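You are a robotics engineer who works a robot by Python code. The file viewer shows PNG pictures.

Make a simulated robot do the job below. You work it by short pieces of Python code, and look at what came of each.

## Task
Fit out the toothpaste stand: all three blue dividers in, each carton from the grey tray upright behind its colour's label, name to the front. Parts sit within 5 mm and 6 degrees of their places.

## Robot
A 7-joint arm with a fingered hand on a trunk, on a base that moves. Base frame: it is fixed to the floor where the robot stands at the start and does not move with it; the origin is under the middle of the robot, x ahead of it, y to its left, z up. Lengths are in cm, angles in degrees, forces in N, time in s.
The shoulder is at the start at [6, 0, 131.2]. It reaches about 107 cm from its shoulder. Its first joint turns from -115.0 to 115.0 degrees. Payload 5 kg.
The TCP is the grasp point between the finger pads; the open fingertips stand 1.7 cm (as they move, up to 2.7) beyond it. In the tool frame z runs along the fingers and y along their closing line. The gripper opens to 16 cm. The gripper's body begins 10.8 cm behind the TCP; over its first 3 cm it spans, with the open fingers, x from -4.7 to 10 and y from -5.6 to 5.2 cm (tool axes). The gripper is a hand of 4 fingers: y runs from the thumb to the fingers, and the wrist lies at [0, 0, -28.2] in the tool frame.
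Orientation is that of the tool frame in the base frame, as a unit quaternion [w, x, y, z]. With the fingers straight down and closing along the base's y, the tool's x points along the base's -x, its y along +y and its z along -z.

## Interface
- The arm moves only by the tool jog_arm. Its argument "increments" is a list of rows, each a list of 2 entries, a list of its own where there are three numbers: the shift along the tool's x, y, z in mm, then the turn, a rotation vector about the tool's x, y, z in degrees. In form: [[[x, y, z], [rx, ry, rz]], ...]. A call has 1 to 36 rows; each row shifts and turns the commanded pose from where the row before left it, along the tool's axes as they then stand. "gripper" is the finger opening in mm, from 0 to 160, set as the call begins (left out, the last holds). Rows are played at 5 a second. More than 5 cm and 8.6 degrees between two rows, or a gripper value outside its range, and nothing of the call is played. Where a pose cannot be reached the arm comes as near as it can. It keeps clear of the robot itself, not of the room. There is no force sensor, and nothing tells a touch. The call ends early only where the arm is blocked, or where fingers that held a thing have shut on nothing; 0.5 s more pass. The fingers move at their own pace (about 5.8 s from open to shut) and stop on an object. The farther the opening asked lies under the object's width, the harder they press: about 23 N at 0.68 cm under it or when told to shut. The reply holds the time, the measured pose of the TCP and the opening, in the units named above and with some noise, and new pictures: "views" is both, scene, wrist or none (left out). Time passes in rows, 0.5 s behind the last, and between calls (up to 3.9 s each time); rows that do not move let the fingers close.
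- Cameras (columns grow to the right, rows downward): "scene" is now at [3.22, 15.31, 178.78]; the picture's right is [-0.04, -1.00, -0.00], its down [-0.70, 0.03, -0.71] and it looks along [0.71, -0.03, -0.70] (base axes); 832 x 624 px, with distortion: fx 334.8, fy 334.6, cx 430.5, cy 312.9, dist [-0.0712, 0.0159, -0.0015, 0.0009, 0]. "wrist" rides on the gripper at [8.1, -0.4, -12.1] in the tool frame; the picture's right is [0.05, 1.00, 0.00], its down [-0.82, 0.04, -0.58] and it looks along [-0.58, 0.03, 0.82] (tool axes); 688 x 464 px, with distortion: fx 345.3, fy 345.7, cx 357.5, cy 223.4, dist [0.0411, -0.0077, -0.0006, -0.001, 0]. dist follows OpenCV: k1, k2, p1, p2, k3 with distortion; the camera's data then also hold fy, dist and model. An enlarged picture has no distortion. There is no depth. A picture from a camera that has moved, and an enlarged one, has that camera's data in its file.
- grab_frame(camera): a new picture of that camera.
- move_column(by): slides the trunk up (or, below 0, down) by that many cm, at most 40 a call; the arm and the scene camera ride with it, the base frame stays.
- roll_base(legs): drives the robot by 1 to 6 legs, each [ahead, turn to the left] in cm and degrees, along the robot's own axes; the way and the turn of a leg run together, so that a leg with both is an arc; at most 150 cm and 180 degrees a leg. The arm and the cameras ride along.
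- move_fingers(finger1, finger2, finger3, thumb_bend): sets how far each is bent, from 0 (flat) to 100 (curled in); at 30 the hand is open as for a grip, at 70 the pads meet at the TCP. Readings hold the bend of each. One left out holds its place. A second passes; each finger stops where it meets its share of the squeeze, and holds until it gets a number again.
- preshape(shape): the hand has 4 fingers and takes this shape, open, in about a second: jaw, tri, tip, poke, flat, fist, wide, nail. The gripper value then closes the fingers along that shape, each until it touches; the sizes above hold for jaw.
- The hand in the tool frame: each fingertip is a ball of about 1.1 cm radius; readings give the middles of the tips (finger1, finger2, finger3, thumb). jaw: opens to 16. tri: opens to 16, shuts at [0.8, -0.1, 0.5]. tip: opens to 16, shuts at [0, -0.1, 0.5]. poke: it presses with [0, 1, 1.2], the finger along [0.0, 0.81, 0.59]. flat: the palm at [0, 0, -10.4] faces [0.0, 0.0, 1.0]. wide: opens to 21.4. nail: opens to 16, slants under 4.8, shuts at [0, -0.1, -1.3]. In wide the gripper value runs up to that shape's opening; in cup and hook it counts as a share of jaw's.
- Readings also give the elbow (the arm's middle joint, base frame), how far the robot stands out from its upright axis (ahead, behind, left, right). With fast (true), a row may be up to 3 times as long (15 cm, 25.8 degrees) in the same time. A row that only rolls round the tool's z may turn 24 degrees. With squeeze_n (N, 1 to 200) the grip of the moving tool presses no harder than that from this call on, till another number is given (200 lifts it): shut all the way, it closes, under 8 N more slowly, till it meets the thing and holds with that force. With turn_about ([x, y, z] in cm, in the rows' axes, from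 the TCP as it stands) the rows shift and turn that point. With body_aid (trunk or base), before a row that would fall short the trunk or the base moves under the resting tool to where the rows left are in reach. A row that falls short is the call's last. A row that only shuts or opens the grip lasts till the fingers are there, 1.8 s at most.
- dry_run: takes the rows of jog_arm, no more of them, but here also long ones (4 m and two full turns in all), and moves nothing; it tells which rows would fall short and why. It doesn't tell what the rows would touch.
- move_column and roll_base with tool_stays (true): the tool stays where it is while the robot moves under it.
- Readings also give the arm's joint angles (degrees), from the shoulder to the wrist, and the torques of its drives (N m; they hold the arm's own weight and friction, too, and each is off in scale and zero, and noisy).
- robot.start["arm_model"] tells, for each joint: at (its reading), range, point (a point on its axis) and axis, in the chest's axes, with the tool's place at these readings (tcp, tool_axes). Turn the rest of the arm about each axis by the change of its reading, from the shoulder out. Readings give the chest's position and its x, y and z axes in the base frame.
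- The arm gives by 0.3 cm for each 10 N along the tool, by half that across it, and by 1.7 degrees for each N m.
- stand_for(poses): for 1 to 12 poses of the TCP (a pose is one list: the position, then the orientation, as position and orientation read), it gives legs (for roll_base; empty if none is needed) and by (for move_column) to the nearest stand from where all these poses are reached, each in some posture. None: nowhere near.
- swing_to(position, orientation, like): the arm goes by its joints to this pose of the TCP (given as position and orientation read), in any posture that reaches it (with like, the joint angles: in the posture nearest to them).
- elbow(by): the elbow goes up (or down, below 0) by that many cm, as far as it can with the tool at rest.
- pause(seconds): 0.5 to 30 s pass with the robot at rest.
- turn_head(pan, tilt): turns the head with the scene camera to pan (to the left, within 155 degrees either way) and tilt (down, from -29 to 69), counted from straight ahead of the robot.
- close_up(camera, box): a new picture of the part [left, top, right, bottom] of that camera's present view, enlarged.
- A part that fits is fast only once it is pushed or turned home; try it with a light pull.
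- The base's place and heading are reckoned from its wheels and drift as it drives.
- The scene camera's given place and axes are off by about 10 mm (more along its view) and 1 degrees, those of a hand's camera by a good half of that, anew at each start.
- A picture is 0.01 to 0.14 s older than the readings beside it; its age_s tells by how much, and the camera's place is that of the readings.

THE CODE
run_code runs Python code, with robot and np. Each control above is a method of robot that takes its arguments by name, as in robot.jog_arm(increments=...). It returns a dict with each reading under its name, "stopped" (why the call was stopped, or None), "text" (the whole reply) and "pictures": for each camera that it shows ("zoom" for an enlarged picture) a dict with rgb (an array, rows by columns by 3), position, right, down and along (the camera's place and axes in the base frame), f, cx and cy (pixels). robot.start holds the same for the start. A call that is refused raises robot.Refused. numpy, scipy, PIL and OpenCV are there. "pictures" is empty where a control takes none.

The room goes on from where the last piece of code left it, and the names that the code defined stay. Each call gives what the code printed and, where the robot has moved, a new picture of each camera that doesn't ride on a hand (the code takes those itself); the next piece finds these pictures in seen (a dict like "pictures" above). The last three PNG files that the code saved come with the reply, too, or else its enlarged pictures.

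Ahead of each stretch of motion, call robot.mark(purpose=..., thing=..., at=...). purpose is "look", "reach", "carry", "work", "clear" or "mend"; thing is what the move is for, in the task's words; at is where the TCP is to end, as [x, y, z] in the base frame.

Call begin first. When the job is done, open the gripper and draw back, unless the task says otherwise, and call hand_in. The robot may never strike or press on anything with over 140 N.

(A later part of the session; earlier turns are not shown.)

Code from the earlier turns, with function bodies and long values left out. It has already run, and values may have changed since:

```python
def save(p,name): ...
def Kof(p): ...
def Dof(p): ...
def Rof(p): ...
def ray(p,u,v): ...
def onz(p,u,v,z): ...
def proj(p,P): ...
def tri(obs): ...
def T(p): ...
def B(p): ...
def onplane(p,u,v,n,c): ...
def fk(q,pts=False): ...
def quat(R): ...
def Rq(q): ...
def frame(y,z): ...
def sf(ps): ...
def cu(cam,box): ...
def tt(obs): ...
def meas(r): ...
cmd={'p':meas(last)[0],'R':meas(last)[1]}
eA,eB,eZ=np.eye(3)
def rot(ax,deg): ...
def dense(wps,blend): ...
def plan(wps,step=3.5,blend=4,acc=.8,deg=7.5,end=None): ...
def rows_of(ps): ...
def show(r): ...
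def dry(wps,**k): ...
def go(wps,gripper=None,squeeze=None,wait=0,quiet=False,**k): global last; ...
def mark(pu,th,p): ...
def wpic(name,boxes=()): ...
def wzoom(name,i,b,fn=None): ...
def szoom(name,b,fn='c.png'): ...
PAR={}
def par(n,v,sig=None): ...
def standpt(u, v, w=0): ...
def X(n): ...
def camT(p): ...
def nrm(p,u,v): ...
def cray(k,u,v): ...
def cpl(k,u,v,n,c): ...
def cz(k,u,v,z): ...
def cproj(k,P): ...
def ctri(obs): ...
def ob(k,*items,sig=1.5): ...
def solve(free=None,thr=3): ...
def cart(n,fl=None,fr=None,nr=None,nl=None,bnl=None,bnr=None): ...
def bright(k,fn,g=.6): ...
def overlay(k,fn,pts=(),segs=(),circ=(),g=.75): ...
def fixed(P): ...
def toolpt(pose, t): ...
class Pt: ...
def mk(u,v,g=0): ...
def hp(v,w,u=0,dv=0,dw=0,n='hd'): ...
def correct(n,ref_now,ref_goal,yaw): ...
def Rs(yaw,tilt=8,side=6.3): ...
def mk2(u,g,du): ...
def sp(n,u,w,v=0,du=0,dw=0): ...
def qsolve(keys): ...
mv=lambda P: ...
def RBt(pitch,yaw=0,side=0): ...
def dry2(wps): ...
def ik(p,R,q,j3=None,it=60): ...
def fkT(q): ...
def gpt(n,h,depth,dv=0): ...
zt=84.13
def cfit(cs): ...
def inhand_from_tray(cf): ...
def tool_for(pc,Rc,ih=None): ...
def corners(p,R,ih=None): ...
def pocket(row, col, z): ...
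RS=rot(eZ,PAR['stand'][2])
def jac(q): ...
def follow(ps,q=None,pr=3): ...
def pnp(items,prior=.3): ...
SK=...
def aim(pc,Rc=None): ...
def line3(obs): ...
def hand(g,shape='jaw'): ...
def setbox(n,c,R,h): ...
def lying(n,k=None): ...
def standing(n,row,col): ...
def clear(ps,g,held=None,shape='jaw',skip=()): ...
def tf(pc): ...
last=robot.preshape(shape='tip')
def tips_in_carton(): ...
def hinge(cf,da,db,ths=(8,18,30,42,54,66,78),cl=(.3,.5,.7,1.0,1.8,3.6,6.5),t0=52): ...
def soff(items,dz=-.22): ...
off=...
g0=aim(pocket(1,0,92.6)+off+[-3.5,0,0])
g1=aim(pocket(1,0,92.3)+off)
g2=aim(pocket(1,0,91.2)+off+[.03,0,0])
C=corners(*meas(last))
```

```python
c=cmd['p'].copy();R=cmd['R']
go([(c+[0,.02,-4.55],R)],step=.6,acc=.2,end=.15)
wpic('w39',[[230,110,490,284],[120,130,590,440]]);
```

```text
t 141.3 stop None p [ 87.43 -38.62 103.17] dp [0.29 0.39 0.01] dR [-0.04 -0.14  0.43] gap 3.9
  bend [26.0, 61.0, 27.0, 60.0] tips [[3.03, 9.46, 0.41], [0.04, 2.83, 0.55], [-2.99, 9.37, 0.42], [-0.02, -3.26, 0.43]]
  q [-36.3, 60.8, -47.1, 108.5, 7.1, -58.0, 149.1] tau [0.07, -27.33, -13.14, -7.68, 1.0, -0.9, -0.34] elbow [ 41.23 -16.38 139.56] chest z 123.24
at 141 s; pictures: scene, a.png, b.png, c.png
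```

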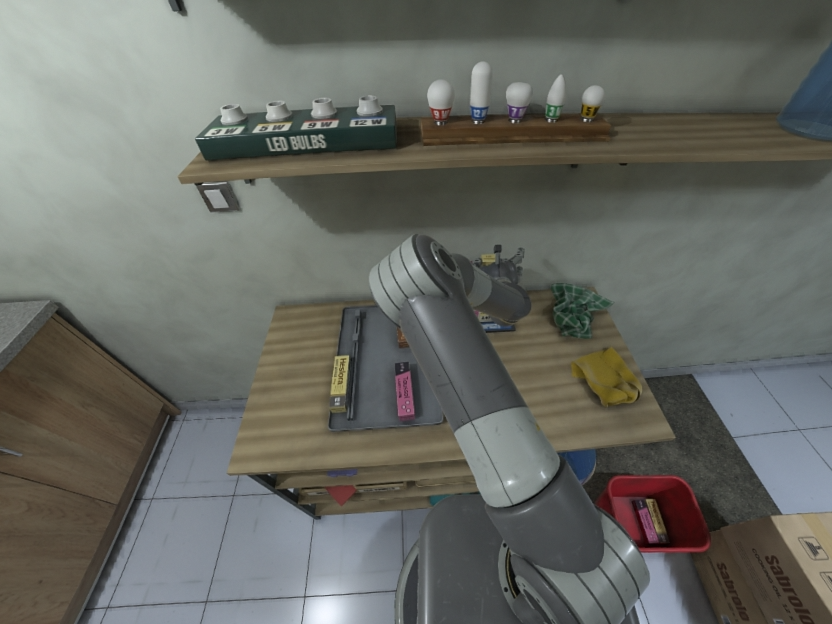

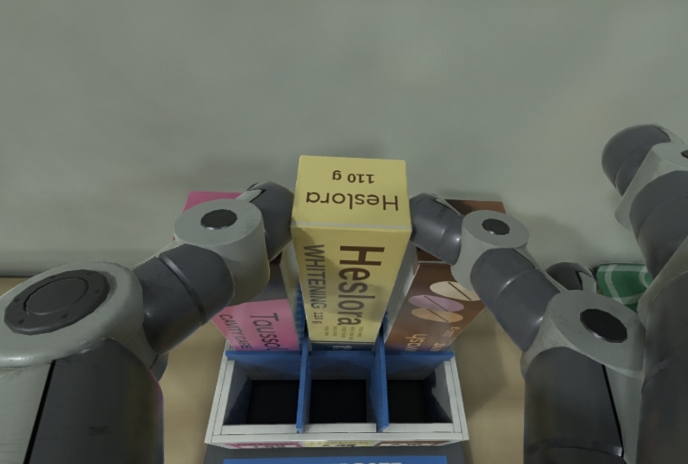

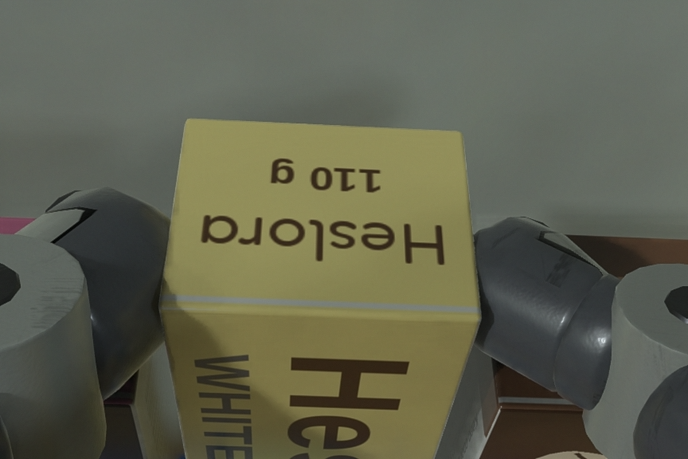

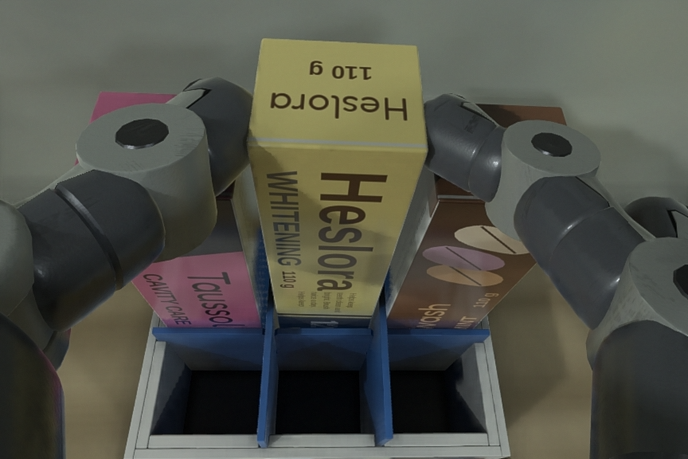

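```python
nT=ctri([('w39_0',134,404),('w38_1',146,22)]);nF=ctri([('w39_0',497,410),('w38_1',567,23)]);p,R=meas(last);th=p+R@[0,-3.2,.4];print(nT,nF,'thumb bottom',th[2]-1.2)
dz=float(np.clip(th[2]-1.2-max(nT[0][2],nF[0][2],101.3)-.1,0,.3));print(dz)
c=cmd['p'].copy();R=cmd['R']
mark('clear','yellow Heslora carton',c+[-6,0,2])
go([(c+[0,0,-dz],R)] if dz>.02 else [],gripper=52,wait=3)
wpic('w40',[[120,130,590,440]]);
```

```text
(array([ 86.82, -35.8 , 100.68]), [0.01, 0.01]) (array([ 86.84, -41.72, 100.69]), [0.03, 0.03]) thumb bottom 101.74758450049485
0.3
t 142.6 stop None p [ 87.42 -38.73 103.03] dp [0.27 0.29 0.17] dR [ 0.18 -0.2   0.31] gap 5.31
  bend [9.0, 57.0, 5.0, 56.0] tips [[2.93, 11.36, -0.58], [0.0, 3.62, 0.63], [-3.06, 12.07, -1.15], [0.03, -4.0, 0.34]]
  q [-36.1, 61.0, -46.8, 108.5, 7.7, -58.4, 149.1] tau [-1.01, -24.44, -9.72, -6.52, 0.24, -0.72, -0.44] elbow [ 41.5  -16.27 139.57] chest z 123.25
at 143 s; pictures: scene, a.png, b.png
```

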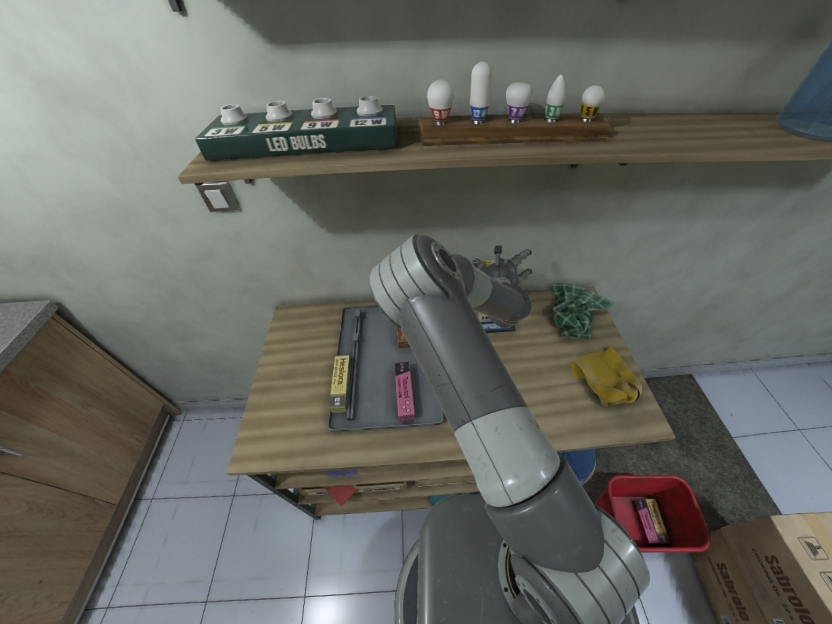

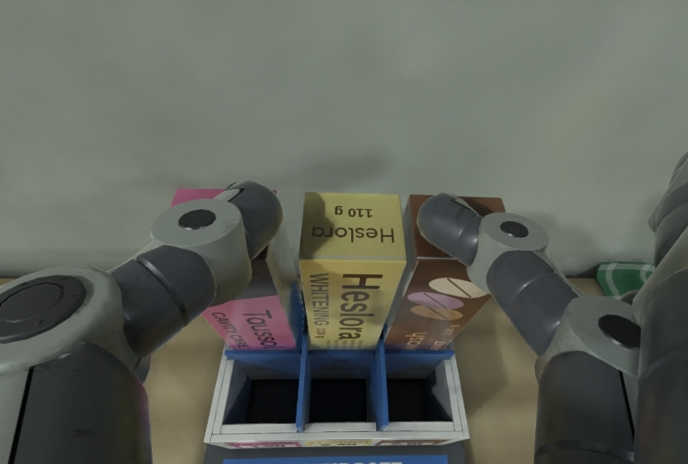

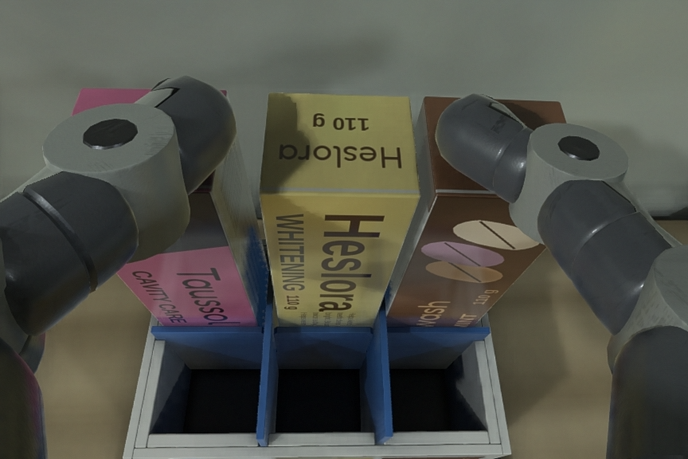

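```python
standing('H2',1,0)
cs=[cz('s36',245,243,zt),cz('s36',326,235,zt),cz('s36',356,537,zt),cz('s36',264,543,zt)];print(cs,cfit(cs));par('T2b',cfit(cs));lying('T2','T2b')
c=cmd['p'].copy();R=cmd['R']
Rg=RBt(-10,PAR['T2b'][2]-.3,2);pg=gpt('T2b',14,1.5)-.5*Rg[:,2]+[-.15,-.15,0];print(pg)
wp=[(c+[0,0,2.2],R),(c+[-8,.5,2.5],R),([71,-25,98.5],RBt(40,0,2)),(pg+[1,0,8],rot(eB,-4)@Rg),(pg+[.3,0,3.4],Rg)];kw=dict(step=3.2,blend=[1.2,3,6,3],acc=.6,end=.5,deg=7.5)
ps=plan(wp,**kw);clear(ps,5.4,shape='tip');follow(ps);dry(wp,**kw)
mark('reach','second pink Taussol carton',pg)
go(wp,gripper=60,**kw)
wpic('w41',[[200,50,520,264],[230,230,490,404]]);
```

```text
[array([65.23, -8.06, 84.13]), array([ 65.44, -12.45,  84.13]), array([ 48.17, -13.56,  84.13]), array([48.17, -9.13, 84.13])] [np.float64(56.752308944652476), np.float64(-10.799459574163418), np.float64(3.619363830051541)]
[ 62.1  -10.58  83.13]
21 rows
  ('hand', 'F2') [(0, 0.6), (1, 1.7)]
  ('hand', 'H2') [(0, 0.9), (1, 1.8)]
  ('hand', 'T1') [(0, 0.3), (1, 1.5)]
  ('hand', 'T2') [(19, 1.7), (20, 1.3)]
0 [-36.  60. -47. 109.   7. -58. 149.] elbow [ 41. -16. 140.] low 87.0 [ 88.  -39.1  87. ]
3 [-39.  56. -48. 117.   8. -62. 148.] elbow [ 39. -16. 143.] low 88.7 [ 84.  -38.8  88.7]
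6 [-48.  49. -50. 126.   0. -52. 147.] elbow [ 35. -13. 147.] low 86.4 [ 74.5 -34.   86.7]
9 [-51.  41. -44. 125. -21. -25. 148.] elbow [ 31. -14. 151.] low 83.5 [ 65.4 -26.6  84.3]
12 [-20.  34.   1. 114. -45.  15. 140.] elbow [ 34. -26. 153.] low 82.7 [ 56.5 -19.7  84. ]
15 [-11.  45.  19.  98. -38.  47. 115.] elbow [ 40. -28. 148.] low 84.0 [ 49.4 -13.5  85.6]
18 [-12.  55.  21.  88. -37.  59. 107.] elbow [ 43. -27. 143.] low 82.3 [ 46.6 -11.3  84.1]
20 [-12.  57.  21.  87. -37.  59. 107.] elbow [ 44. -26. 141.] low 81.2 [ 46.3 -11.3  83. ]
21 rows; every row is in reach
fingertips at the last pose, as now bent (base frame): [[69.3, 7.6, 87.1], [62.9, 13.0, 86.2], [64.5, 4.3, 88.7], [59.3, 19.7, 86.1]]
t 147.3 stop None p [ 62.38 -10.44  86.68] dp [-0.02  0.15  0.15] dR [ 0.05 -0.29  0.31] gap 6.04
  bend [1.0, 55.0, 2.0, 55.0] tips [[3.01, 12.41, -1.39], [0.01, 4.01, 0.59], [-2.95, 12.56, -1.53], [0.06, -4.32, 0.42]]
  q [-17.0, 55.3, 13.3, 86.7, -28.3, 57.9, 101.8] tau [0.77, -30.02, 0.8, -10.38, 0.01, 0.32, -0.3] elbow [ 43.16 -23.88 142.18] chest z 123.28
at 147 s; pictures: scene, a.png, b.png, c.png
```

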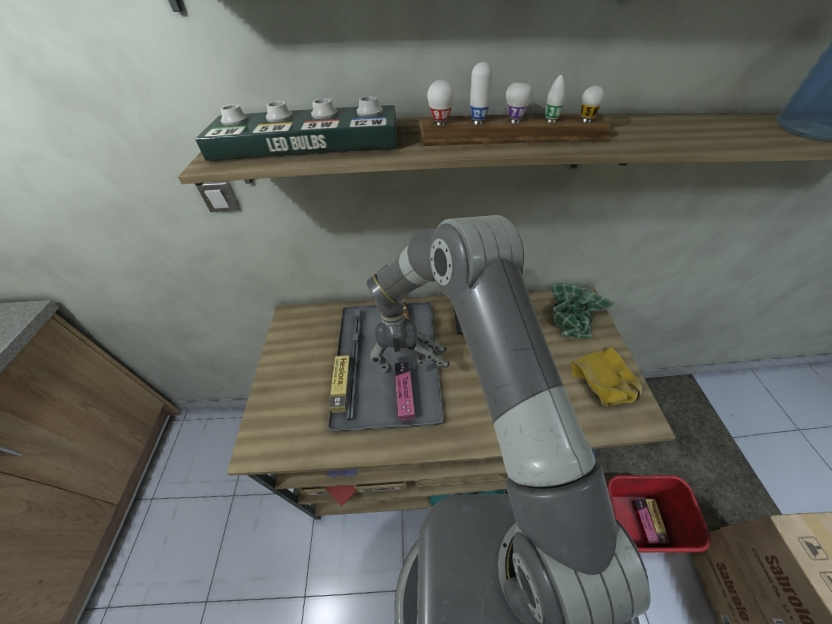

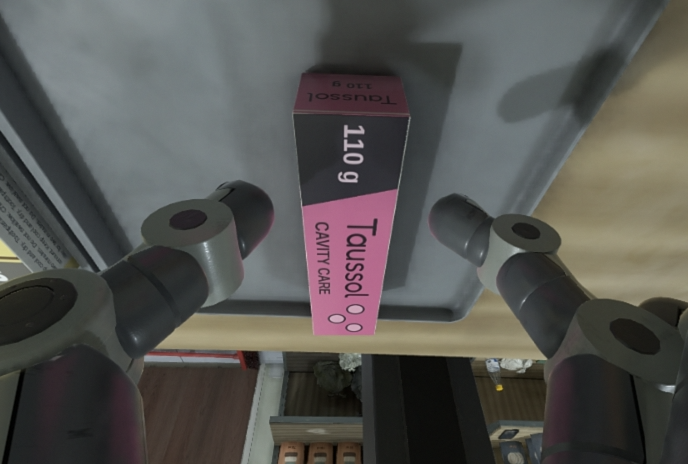

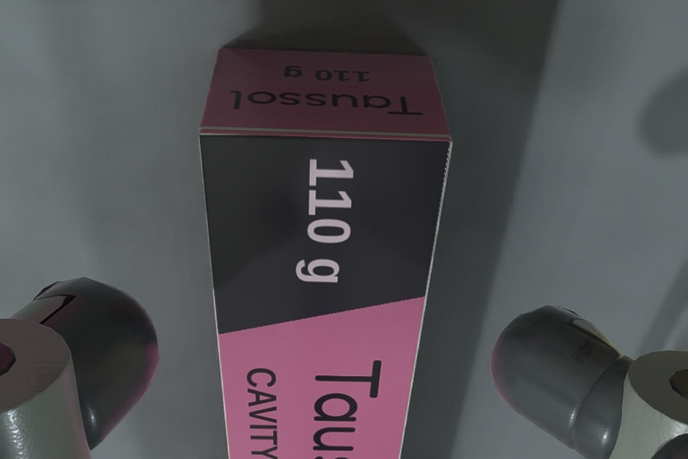

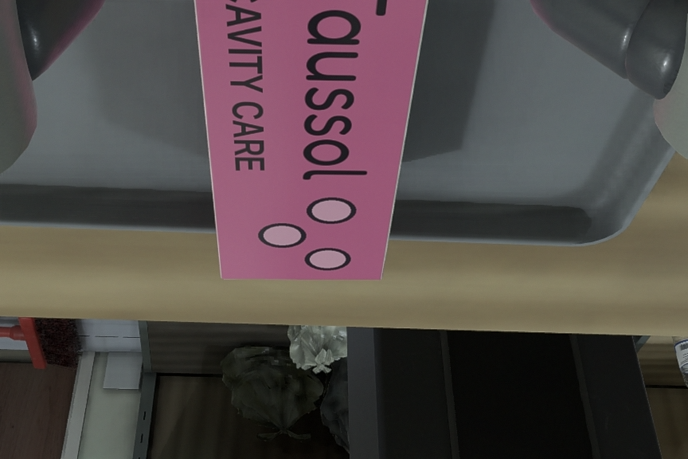

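```python
cs=[cz('w41_0',199,131,zt),cz('w41_0',453,140,zt),cz('w41_1',382,279,zt),cz('w41_1',221,279,zt)];print(cs,cfit(cs));PAR['T2b']=np.array(cfit(cs))
e=cmd['p']-meas(last)[0];pg=gpt('T2b',14,1.35)-.5*Rg[:,2]+.12*Rg[:,1]+e*[1,1,.5];print(pg)
go([(pg,Rg)],step=1.0,acc=.4,end=.3)
assert meas(last)[0][2]-cmd['p'][2]<.4
go([],gripper=0,squeeze=18,wait=2)
wpic('w42',[[230,70,490,244],[250,300,430,420]]);
```

```text
[array([65.46, -7.95, 84.13]), array([ 65.74, -12.29,  84.13]), array([ 48.71, -13.43,  84.13]), array([48.38, -9.08, 84.13])] [np.float64(57.07367634926805), np.float64(-10.687248612013732), np.float64(3.828913454150449)]
[ 62.59 -10.57  83.2 ]
t 149.0 stop None p [ 62.65 -10.41  83.37] dp [0.05 0.16 0.17] dR [ 0.05 -0.29  0.31] gap 6.04
  bend [1.0, 55.0, 2.0, 55.0] tips [[3.01, 12.41, -1.39], [0.01, 4.01, 0.59], [-2.95, 12.56, -1.53], [0.06, -4.32, 0.42]]
  q [-16.8, 59.4, 13.7, 84.7, -29.4, 55.6, 103.4] tau [0.08, -30.0, 0.94, -10.71, -0.07, 0.45, -0.15] elbow [ 44.34 -23.69 139.6 ] chest z 123.25
t 150.9 stop None p [ 62.64 -10.41  83.34] dp [0.04 0.16 0.14] dR [ 0.05 -0.29  0.31] gap 3.89
  bend [17.0, 61.0, 17.0, 60.0] tips [[3.09, 10.62, -0.16], [0.03, 2.98, 0.58], [-3.06, 10.66, -0.15], [0.09, -3.21, 0.36]]
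  q [-16.8, 59.4, 13.7, 84.7, -29.4, 55.6, 103.4] tau [0.06, -30.93, 1.17, -10.4, -0.05, 0.35, -0.26] elbow [ 44.61 -24.02 139.94] chest z 123.25
at 151 s; pictures: scene, a.png, b.png, c.png
```

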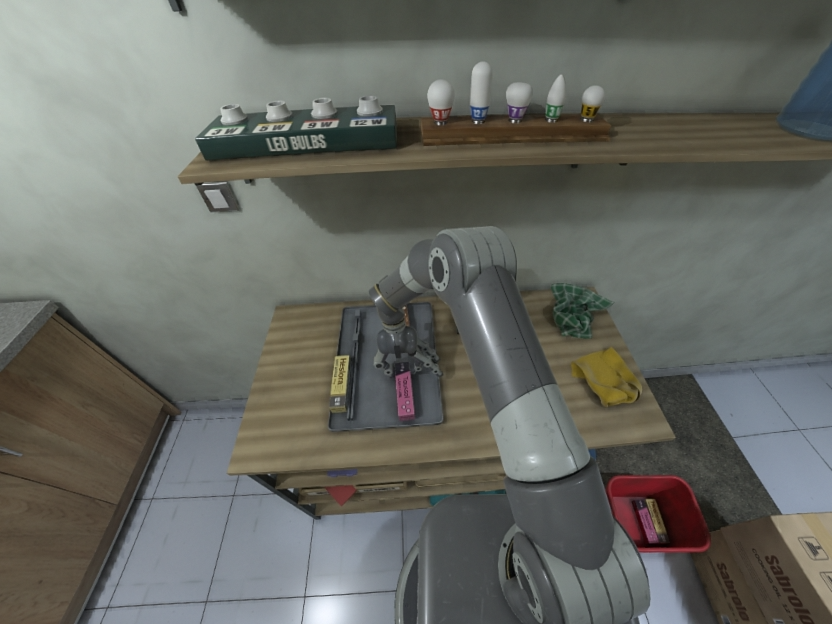

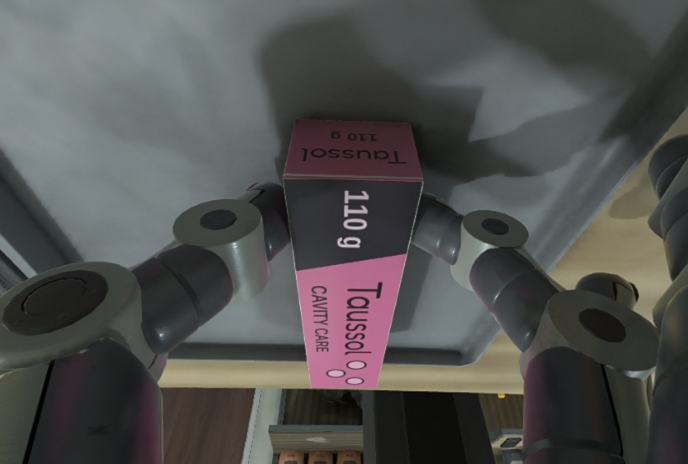

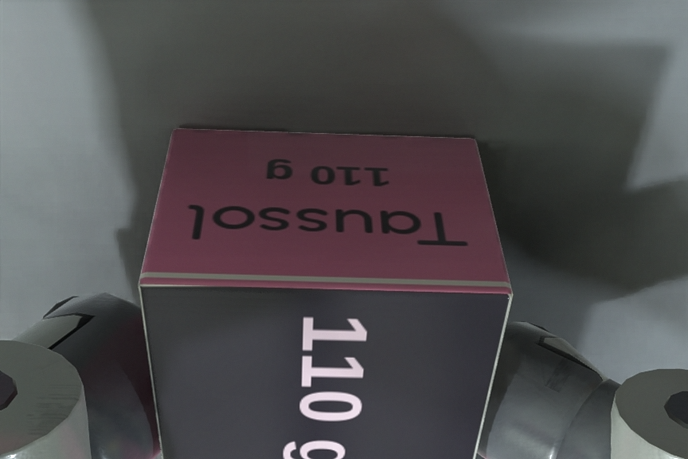

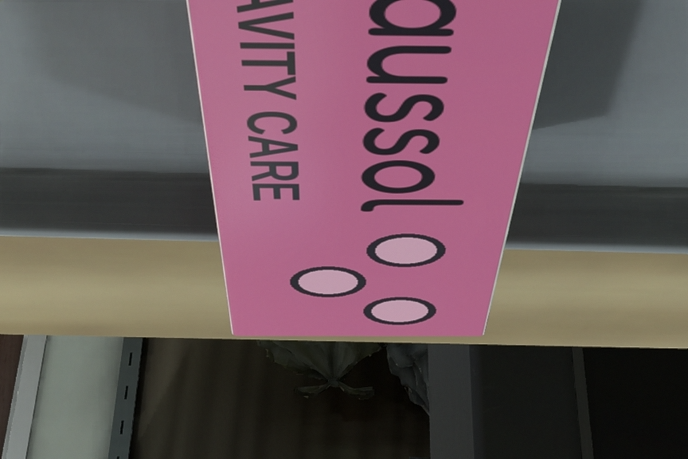

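```python
cs=[cz('w42_0',139,284,zt),cz('w42_0',513,292,zt),cz('w42_1',484,335,zt),cz('w42_1',231,334,zt)];cf=cfit(cs);print(cf)
IH=inhand_from_tray(cf)
IH=pnp([('w42_0','tl',139,284),('w42_0','tr',513,292),('w42_0','kl',175,127),('w42_0','kr',476,138),('w42_1','bl',231,334),('w42_1','br',484,335)]);print(tips_in_carton())
_hand=hand
def hand(g,shape='jaw'):
    H=_hand(g,shape)
    if shape=='tip' and g<4.5:
        H=np.vstack([H]+[[x,y,z,r] for x in(3,-3) for y,z,r in[(9.4,.4,1.1),(9.4,-1,1.15),(9.3,-2.4,1.25),(8.5,-4.3,1.3),(7.6,-6.2,1.4),(10.7,-.2,1.1)]])
    return H
wp=hinge(cf,10,-20,cl=(.4,.8,1.3,2.2,3.6,5.5,8),t0=40)+[tf(pocket(-1,1,93)+[-6,1,0]),tf(pocket(-1,1,92.8)+[-.5,0,0]),tf(pocket(-1,1,91.7)+[-.3,0,0])]
kw=dict(step=2.8,blend=3,acc=.5,end=.35,deg=6.5)
ps=plan(wp,**kw);follow(ps);clear(ps,3.9,'T2',shape='tip');dry(wp,**kw)
clear([tool_for(pocket(-1,1,81.66),RS)],3.9,shape='tip',skip=('T2',))
```

```text
[np.float64(56.89487738747367), np.float64(-10.681349981215732), np.float64(3.865298587928806)]
carton bottom [ 48.25 -11.27  82.33] rot [-3.13 89.85  2.93] change [-0.09 -0.01 -0.07 -0.13 -0.11 -0.01] res [-0.4 -1.8  0.8 -0.2 -1.8  1.6  1.2  1.4  0.1 -0.1  0.1 -0.4]
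[[  0.78 -10.73   0.35]
 [  1.23  -3.1   -2.81]
 [ -0.26 -10.75  -5.71]
 [  1.22   3.09  -2.72]]
0 [-17.  58.  14.  86. -29.  54. 105.] elbow [ 44. -24. 140.] low 80.6 [ 48.2 -11.3  82.3]
3 [-19.  50.  11.  98. -29.  39. 115.] elbow [ 41. -23. 145.] low 81.1 [ 48.8 -11.2  82.8]
6 [-36.  39.  -6. 113. -33.  15. 140.] elbow [ 34. -18. 151.] low 81.9 [ 51.7 -11.   83.4]
9 [-73.  45. -45. 124. -22. -12. 160.] elbow [ 23.  -6. 149.] low 83.5 [ 56.7 -11.6  84.6]
12 [-85.  60. -61. 132.   3. -37. 163.] elbow [ 19.   1. 141.] low 86.2 [ 63.4 -16.6  86.9]
15 [-79.  69. -63. 135.  20. -57. 167.] elbow [ 23.   2. 136.] low 89.0 [ 69.3 -23.5  89.4]
18 [-68.  73. -64. 132.  26. -70. 171.] elbow [ 30.  -0. 133.] low 91.6 [ 75.3 -30.1  91.7]
21 [-60.  76. -64. 124.  27. -72. 172.] elbow [ 34.  -3. 131.] low 92.7 [ 80.9 -33.5  92.7]
24 [-58.  77. -64. 119.  26. -70. 172.] elbow [ 36.  -4. 130.] low 91.8 [ 83.5 -33.9  91.8]
25 [-58.  78. -64. 119.  27. -70. 171.] elbow [ 36.  -4. 130.] low 91.5 [ 83.6 -33.9  91.5]
26 rows
  ('hand', 'table') [(0, 1.1), (1, 1.8)]
  ('held', 'table') [(0, -0.2), (1, -0.0), (2, 0.1), (3, 0.4), (4, 0.6), (5, 0.8), (6, 1.1), (7, 1.5)]
  ('held', 'short1') [(21, 1.7), (22, 1.6), (23, 1.3), (24, 0.8), (25, 0.4)]
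  ('held', 'H2') [(23, 1.8), (24, 1.5), (25, 1.4)]
  ('held', 'T1') [(23, 1.8), (24, 1.4), (25, 1.3)]
26 rows; every row is in reach
fingertips at the last pose, as now bent (base frame): [[93.8, -6.3, 109.0], [91.0, 0.9, 105.9], [92.8, -6.7, 103.1], [88.6, 6.4, 105.9]]
1 rows
  ('hand', 'short-1') [(0, 1.7)]
  ('hand', 'F2') [(0, 1.6)]
  ('hand', 'H2') [(0, 1.8)]
  ('hand', 'T1') [(0, 1.8)]
at 151 s; pictures: scene
```

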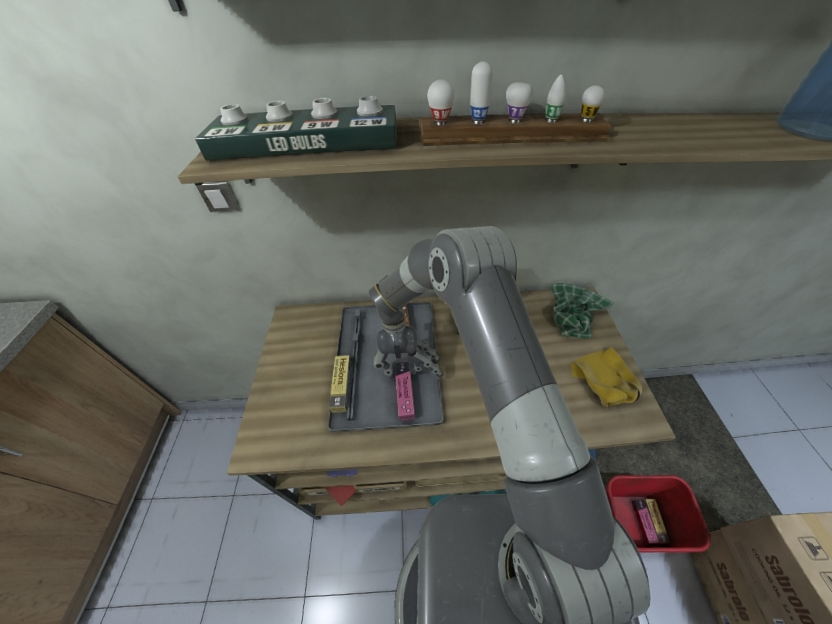

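```python
def Rth(th,yaw=0): return rot(eZ,yaw)@rot(eB,-th)@np.array([-eZ,eB,eA]).T@IH[1].T
c=cmd['p'].copy()
wp=[(c+[0,0,5.2],Rth(14,cf[2])),([68,-25,96],Rth(44,8)),tf(pocket(-1,1,92.6)+[-6,0,0]),tf(pocket(-1,1,92.8)+[-.5,0,0]),tf(pocket(-1,1,91.7)+[-.2,0,0])]
kw=dict(step=2.8,blend=[3,6,3,1],acc=.5,end=.35,deg=6.5)
ps=plan(wp,**kw);follow(ps,pr=2);clear(ps,3.9,'T2',shape='tip');dry(wp,**kw)
```

```text
0 [-17.  58.  14.  86. -29.  54. 105.] elbow [ 44. -24. 140.] low 80.7 [ 48.2 -11.4  82.4]
2 [-18.  53.  12.  93. -29.  46. 110.] elbow [ 42. -24. 144.] low 81.3 [ 48.4 -11.4  83.1]
4 [-20.  44.   9. 105. -30.  31. 119.] elbow [ 39. -24. 148.] low 82.3 [ 49.7 -13.1  84. ]
6 [-21.  38.   2. 114. -32.  15. 126.] elbow [ 36. -24. 151.] low 82.7 [ 52.6 -17.9  84.3]
8 [-28.  34. -12. 121. -32.  -2. 133.] elbow [ 33. -23. 153.] low 83.4 [ 55.8 -22.7  84.7]
10 [-38.  35. -29. 128. -20. -23. 132.] elbow [ 32. -20. 153.] low 84.5 [ 60.2 -26.7  85.6]
12 [-42.  38. -36. 131.  -3. -42. 131.] elbow [ 33. -18. 152.] low 86.1 [ 65.4 -29.   87. ]
14 [-41.  42. -37. 132.  12. -60. 132.] elbow [ 34. -17. 150.] low 88.5 [ 70.9 -31.1  89. ]
16 [-37.  47. -35. 130.  25. -77. 136.] elbow [ 37. -18. 147.] low 91.4 [ 76.3 -33.2  91.5]
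18 [-35.  50. -35. 125.  27. -77. 137.] elbow [ 38. -18. 146.] low 92.5 [ 80.8 -33.9  92.5]
20 [-35.  51. -35. 120.  25. -74. 136.] elbow [ 39. -18. 145.] low 92.4 [ 83.2 -33.9  92.4]
22 [-34.  53. -35. 119.  26. -74. 137.] elbow [ 40. -18. 144.] low 91.5 [ 83.7 -33.9  91.5]
23 rows
  ('hand', 'table') [(0, 1.2)]
  ('held', 'table') [(0, -0.1), (1, 0.2), (2, 0.6), (3, 1.1), (4, 1.6), (5, 1.8), (6, 2.0)]
  ('held', 'short1') [(17, 1.9), (18, 1.5), (19, 1.5), (20, 1.3), (21, 0.8), (22, 0.4)]
  ('held', 'H2') [(20, 1.8), (21, 1.4), (22, 1.3)]
  ('held', 'T1') [(20, 1.7), (21, 1.3), (22, 1.2)]
23 rows; every row is in reach
fingertips at the last pose, as now bent (base frame): [[93.9, -6.3, 109.0], [91.1, 0.9, 105.9], [92.9, -6.7, 103.1], [88.7, 6.5, 105.9]]
at 151 s; pictures: scene
```

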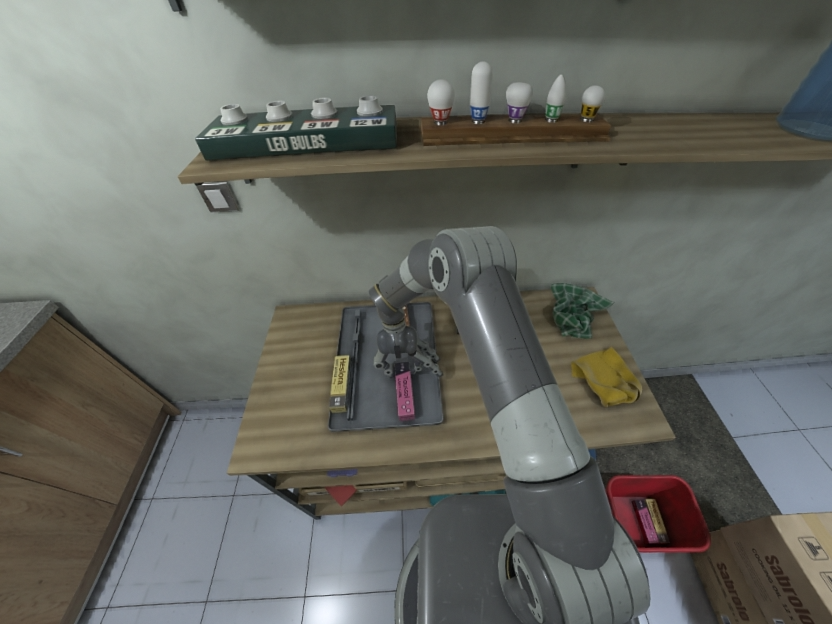

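```python
mark('carry','second pink Taussol carton',tool_for(pocket(-1,1,81.66),RS)[0])
go(wp,**kw)
wpic('w43',[[230,70,490,244],[260,324,470,464]]);
```

```text
t 155.9 stop None p [ 83.03 -33.72 106.04] dp [0.31 0.31 0.13] dR [0.21 0.25 0.53] gap 3.88
  bend [26.0, 61.0, 23.0, 60.0] tips [[3.04, 9.51, 0.38], [0.03, 2.98, 0.58], [-3.06, 9.92, 0.34], [0.09, -3.21, 0.36]]
  q [-33.3, 52.2, -33.5, 118.5, 24.9, -73.5, 135.6] tau [0.02, -26.5, -8.28, -7.58, 0.7, -1.4, -0.4] elbow [ 39.88 -18.49 144.29] chest z 123.27
at 156 s; pictures: scene, a.png, b.png, c.png
```

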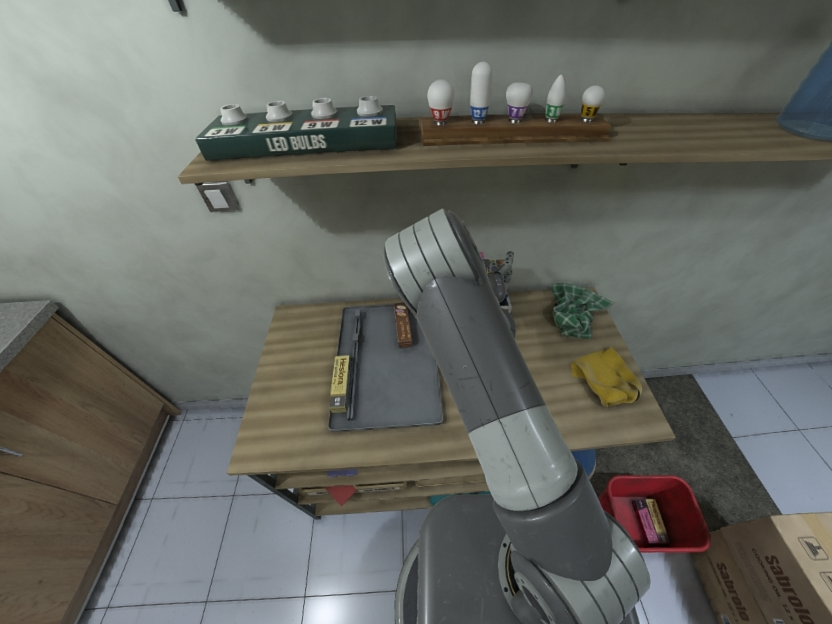

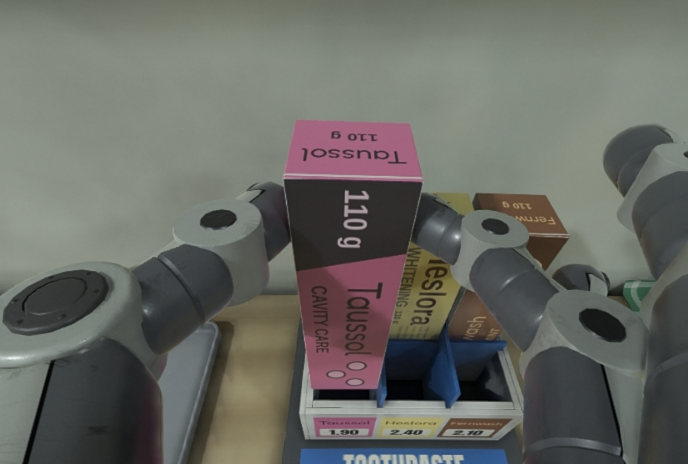

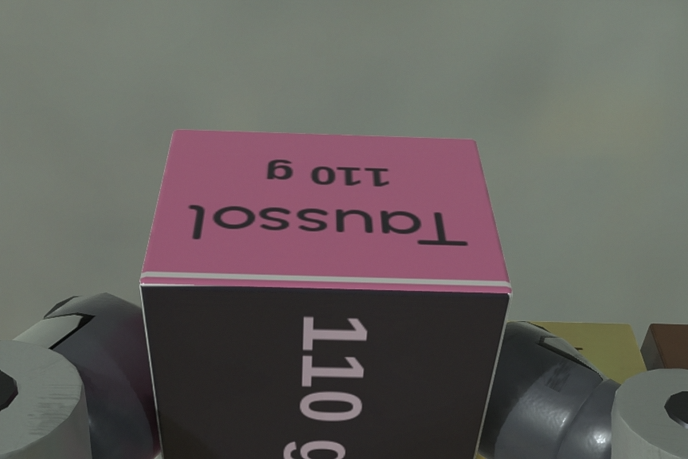

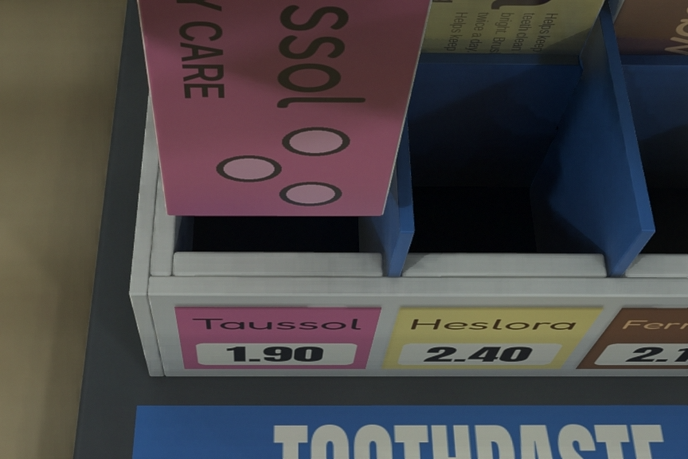

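```python
IH=pnp([('w43_0','tl',140,283),('w43_0','tr',513,292),('w43_0','kl',173,130),('w43_0','kr',475,140),('w43_1','bl',167,214),('w43_1','br',384,215)])
off=soff([('w43_1','FL',129,293),('w43_1','iFL',173,253),('w43_1','dLf',406,231),('w43_1','dRf',646,232)]);off[2]=0
p,R=meas(last);e=pocket(-1,1,0)[:2]+off[:2]-(p+R@IH[0])[:2];print('to go',e);assert np.abs(e).max()<.8
g1=aim(pocket(-1,1,91.2)+off+[-.1,.03,0]);g2=aim(pocket(-1,1,88.6)+off+[-.04,.02,0])
go([g1,g2],step=.8,acc=.25,end=.25,blend=.4)
wpic('w44',[[260,324,470,464]]);
```

```text
carton bottom [ 83.61 -33.52  91.47] rot [0.18 0.61 0.13] change [-0.34  0.05 -0.15 -0.03  0.36  0.28] res [-0.6 -0.7  0.3 -0.6 -0.5  1.1  0.9  0.8 -0.2  0.2  0.1 -0.7]
stand seen off by [[-0.12, 0.17], [-0.19, 0.19], [-0.21, 0.19], [-0.23, 0.15]]
to go [ 0.57 -0.12]
t 157.6 stop None p [ 83.31 -33.88 103.13] dp [0.22 0.2  0.1 ] dR [0.25 0.06 0.52] gap 3.88
  bend [26.0, 61.0, 23.0, 60.0] tips [[3.04, 9.51, 0.38], [0.03, 2.98, 0.58], [-3.06, 9.92, 0.34], [0.09, -3.21, 0.36]]
  q [-32.8, 56.9, -32.4, 116.3, 28.7, -76.7, 137.1] tau [0.05, -27.58, -9.6, -6.54, 0.79, -1.39, -0.44] elbow [ 41.26 -18.3  141.34] chest z 123.18
at 158 s; pictures: scene, a.png, b.png
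```

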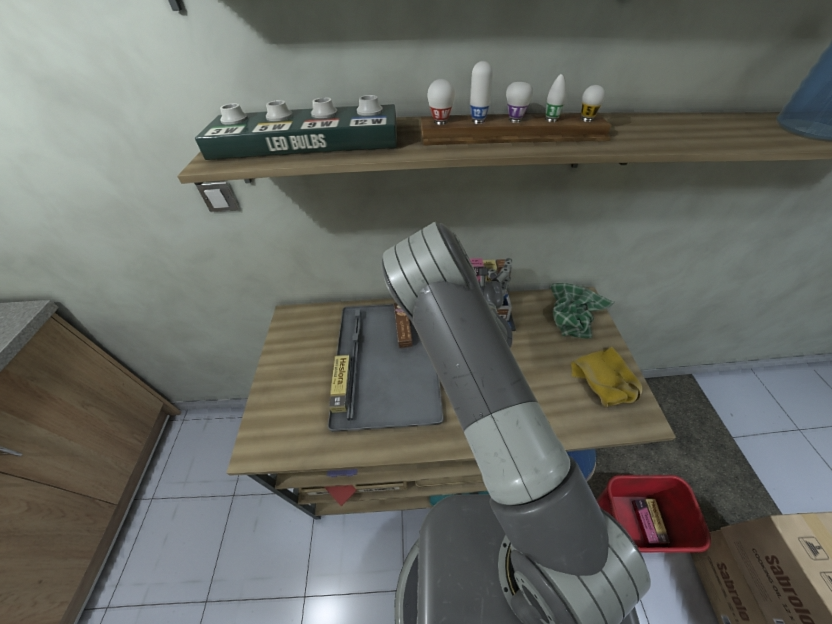

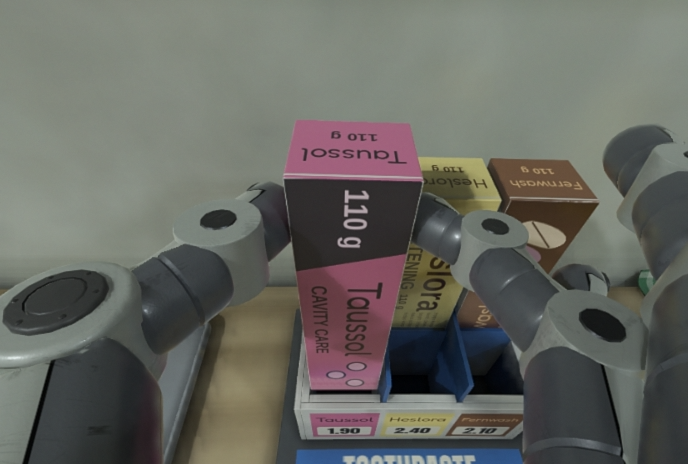

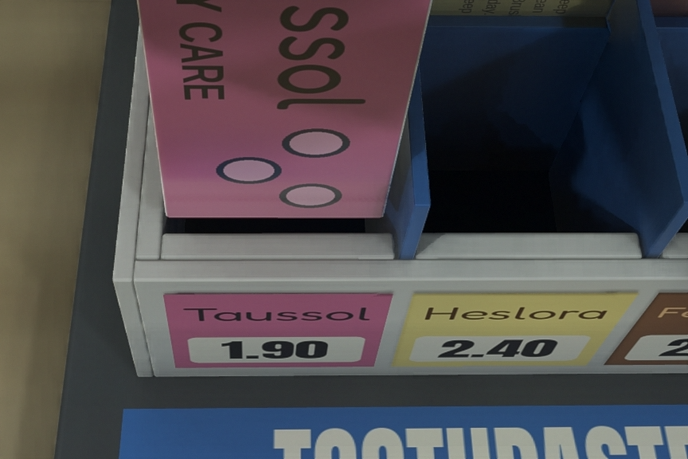

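```python
c=cmd['p'].copy();R=cmd['R']
go([(c+[.05,-.04,-.3],R),(c+[.05,-.04,-1.3],R)],step=.5,acc=.2,end=.3,blend=.2)
assert meas(last)[0][2]-cmd['p'][2]<.35
wpic('w45',[[260,324,470,464]]);
```

```text
t 158.8 stop None p [ 83.33 -33.79 101.95] dp [0.18 0.33 0.22] dR [0.25 0.06 0.52] gap 3.88
  bend [26.0, 61.0, 23.0, 60.0] tips [[3.04, 9.51, 0.38], [0.03, 2.98, 0.58], [-3.06, 9.92, 0.34], [0.09, -3.21, 0.36]]
  q [-32.1, 58.6, -31.5, 115.5, 29.8, -77.8, 137.2] tau [0.09, -26.66, -8.55, -7.62, 0.64, -1.28, -0.4] elbow [ 42.05 -18.09 140.55] chest z 123.19
at 159 s; pictures: scene, a.png, b.png
```

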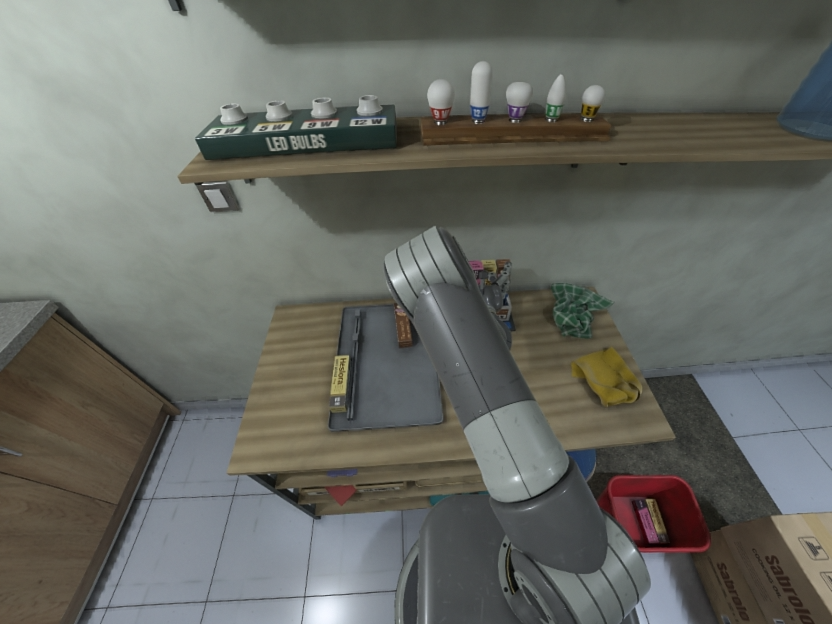

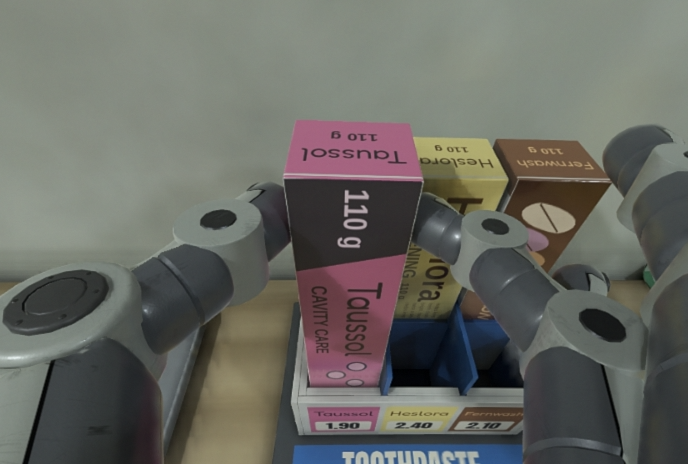

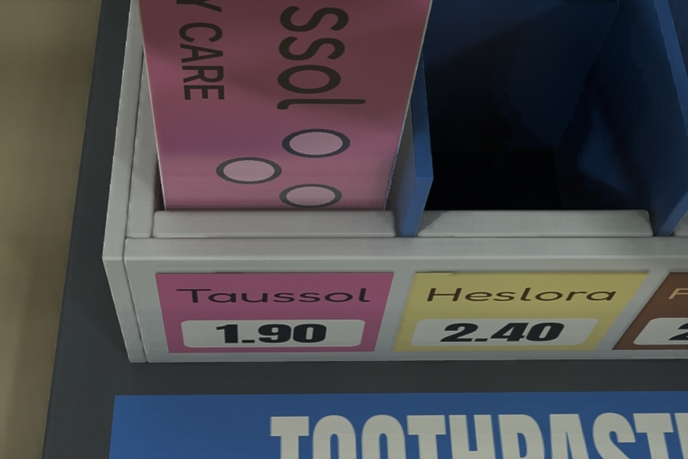

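```python
c=cmd['p'].copy();R=cmd['R']
go([(c+[0,0,-5.95],R)],step=1.0,acc=.3,end=.18)
assert meas(last)[0][2]-cmd['p'][2]<.45
c=cmd['p'].copy();print('bias',c-tool_for(pocket(-1,1,81.66),RS)[0])
mark('clear','second pink Taussol carton',c+[-7,0,1])
go([],gripper=58,wait=3);standing('T2',-1,1)
wpic('w46');
Rg=RBt(4,PAR['F1b'][2]-.3,2);pg=gpt('F1b',11.8,1.35)-.5*Rg[:,2]+[-.1,-.2,0];print(pg)
wp=[(c+[-7,0,1],R),([77,-21,98.5],RBt(52,6,2)),(pg+[-.5,0,8],Rg),(pg+[-.2,0,3.4],Rg)];kw=dict(step=3.2,blend=[2.5,6,3],acc=.6,end=.5,deg=7.5)
ps=plan(wp,**kw);clear(ps,5.8,shape='tip');follow(ps);dry(wp,**kw)
```

```text
t 161.3 stop None p [ 83.36 -34.01  95.99] dp [0.22 0.11 0.21] dR [0.32 0.29 0.69] gap 3.88
  bend [26.0, 61.0, 23.0, 60.0] tips [[3.04, 9.51, 0.38], [0.03, 2.98, 0.58], [-3.06, 9.92, 0.34], [0.09, -3.21, 0.36]]
  q [-29.9, 66.7, -28.4, 110.9, 34.5, -82.2, 138.4] tau [-0.51, -28.29, -8.9, -5.8, 0.67, -1.36, -0.43] elbow [ 44.19 -18.21 135.23] chest z 123.23
bias [-0.48 -0.15 -0.44]
t 163.0 stop None p [ 83.35 -33.99  95.98] dp [0.21 0.13 0.2 ] dR [0.25 0.06 0.52] gap 5.78
  bend [1.0, 56.0, 2.0, 55.0] tips [[2.98, 12.49, -1.51], [0.02, 3.85, 0.55], [-3.0, 12.35, -1.56], [-0.04, -4.21, 0.4]]
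  q [-29.9, 66.7, -28.4, 110.9, 34.6, -82.2, 138.4] tau [0.17, -27.28, -8.46, -5.95, 0.61, -1.19, -0.42] elbow [ 44.33 -17.85 135.2 ] chest z 123.23
[ 84.83 -10.46  83.28]
19 rows
  ('hand', 'T2') [(0, 0.3), (1, 0.4), (2, 1.5), (9, 1.2), (10, 1.4)]
  ('hand', 'F1') [(17, 1.9), (18, 1.6)]
0 [-30.  67. -28. 112.  36. -83. 138.] elbow [ 44. -18. 135.] low 81.3 [ 83.4 -34.   81.3]
3 [-31.  64. -27. 121.  39. -91. 141.] elbow [ 43. -18. 137.] low 82.0 [ 78.2 -33.9  82.1]
6 [-41.  49. -31. 123.  17. -55. 129.] elbow [ 37. -15. 146.] low 83.3 [ 72.8 -25.8  83.9]
9 [-35.  43. -21. 108. -12. -10. 124.] elbow [ 36. -19. 149.] low 84.0 [ 70.  -19.3  85.2]
12 [-19.  53.   3.  78. -24.  36. 104.] elbow [ 42. -24. 143.] low 84.4 [ 69.6 -14.8  86. ]
15 [-20.  73.   5.  41. -28.  73.  86.] elbow [ 47. -22. 130.] low 83.7 [ 70.5 -11.7  85.4]
18 [-20.  78.   5.  37. -28.  73.  85.] elbow [ 47. -22. 128.] low 80.9 [ 70.7 -11.6  82.6]
19 rows; every row is in reach
fingertips at the last pose, as now bent (base frame): [[90.1, 16.2, 89.0], [83.4, 22.2, 86.4], [84.8, 13.3, 88.5], [79.4, 29.3, 86.3]]
at 163 s; pictures: scene, a.png
```

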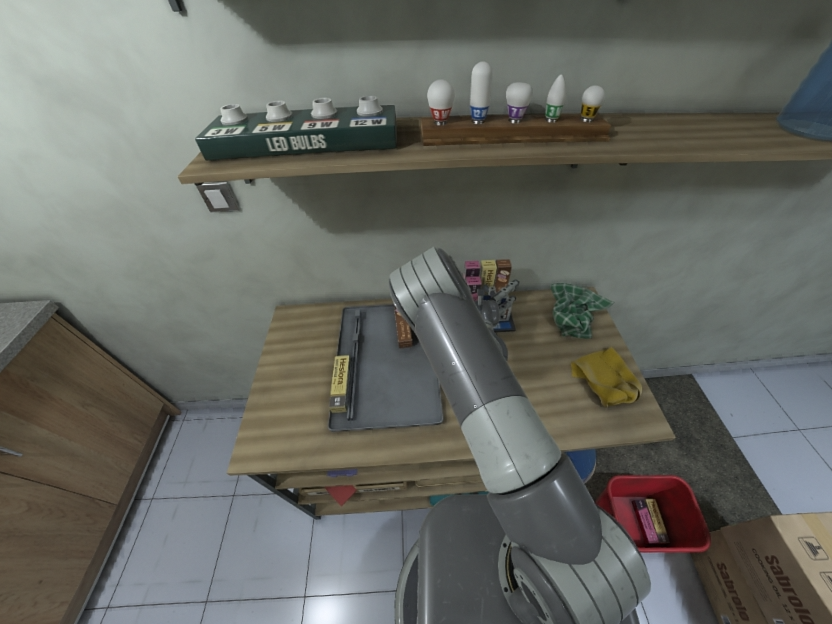

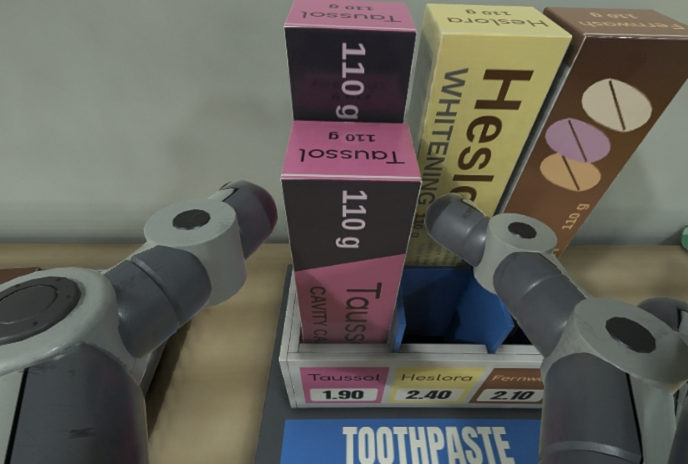

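```python
wp=[(c+[-7.5,0,1],R),([75.5,-19,98.5],RBt(50,8,2)),(pg+[-.5,0,8],Rg),(pg+[-.2,0,3.4],Rg)]
ps=plan(wp,**kw);clear(ps,5.8,shape='tip')
mark('reach','second brown Fernwash carton',pg)
go(wp,**kw)
wpic('w47',[[200,20,520,234],[230,230,490,404]]);
```

```text
19 rows
  ('hand', 'T2') [(0, 0.3), (1, 0.4), (2, 1.6)]
  ('hand', 'F1') [(17, 1.9), (18, 1.6)]
t 167.2 stop None p [ 84.85 -10.17  86.74] dp [0.23 0.29 0.06] dR [-0.03 -0.09  0.4 ] gap 5.81
  bend [1.0, 56.0, 2.0, 55.0] tips [[2.98, 12.49, -1.51], [0.02, 3.85, 0.55], [-2.97, 12.52, -1.59], [-0.04, -4.21, 0.4]]
  q [-20.3, 78.1, 3.9, 36.1, -27.9, 73.7, 84.5] tau [-0.42, -37.61, -1.25, -13.52, -0.25, -0.16, -0.15] elbow [ 47.32 -21.36 127.45] chest z 123.25
at 167 s; pictures: scene, a.png, b.png, c.png
```

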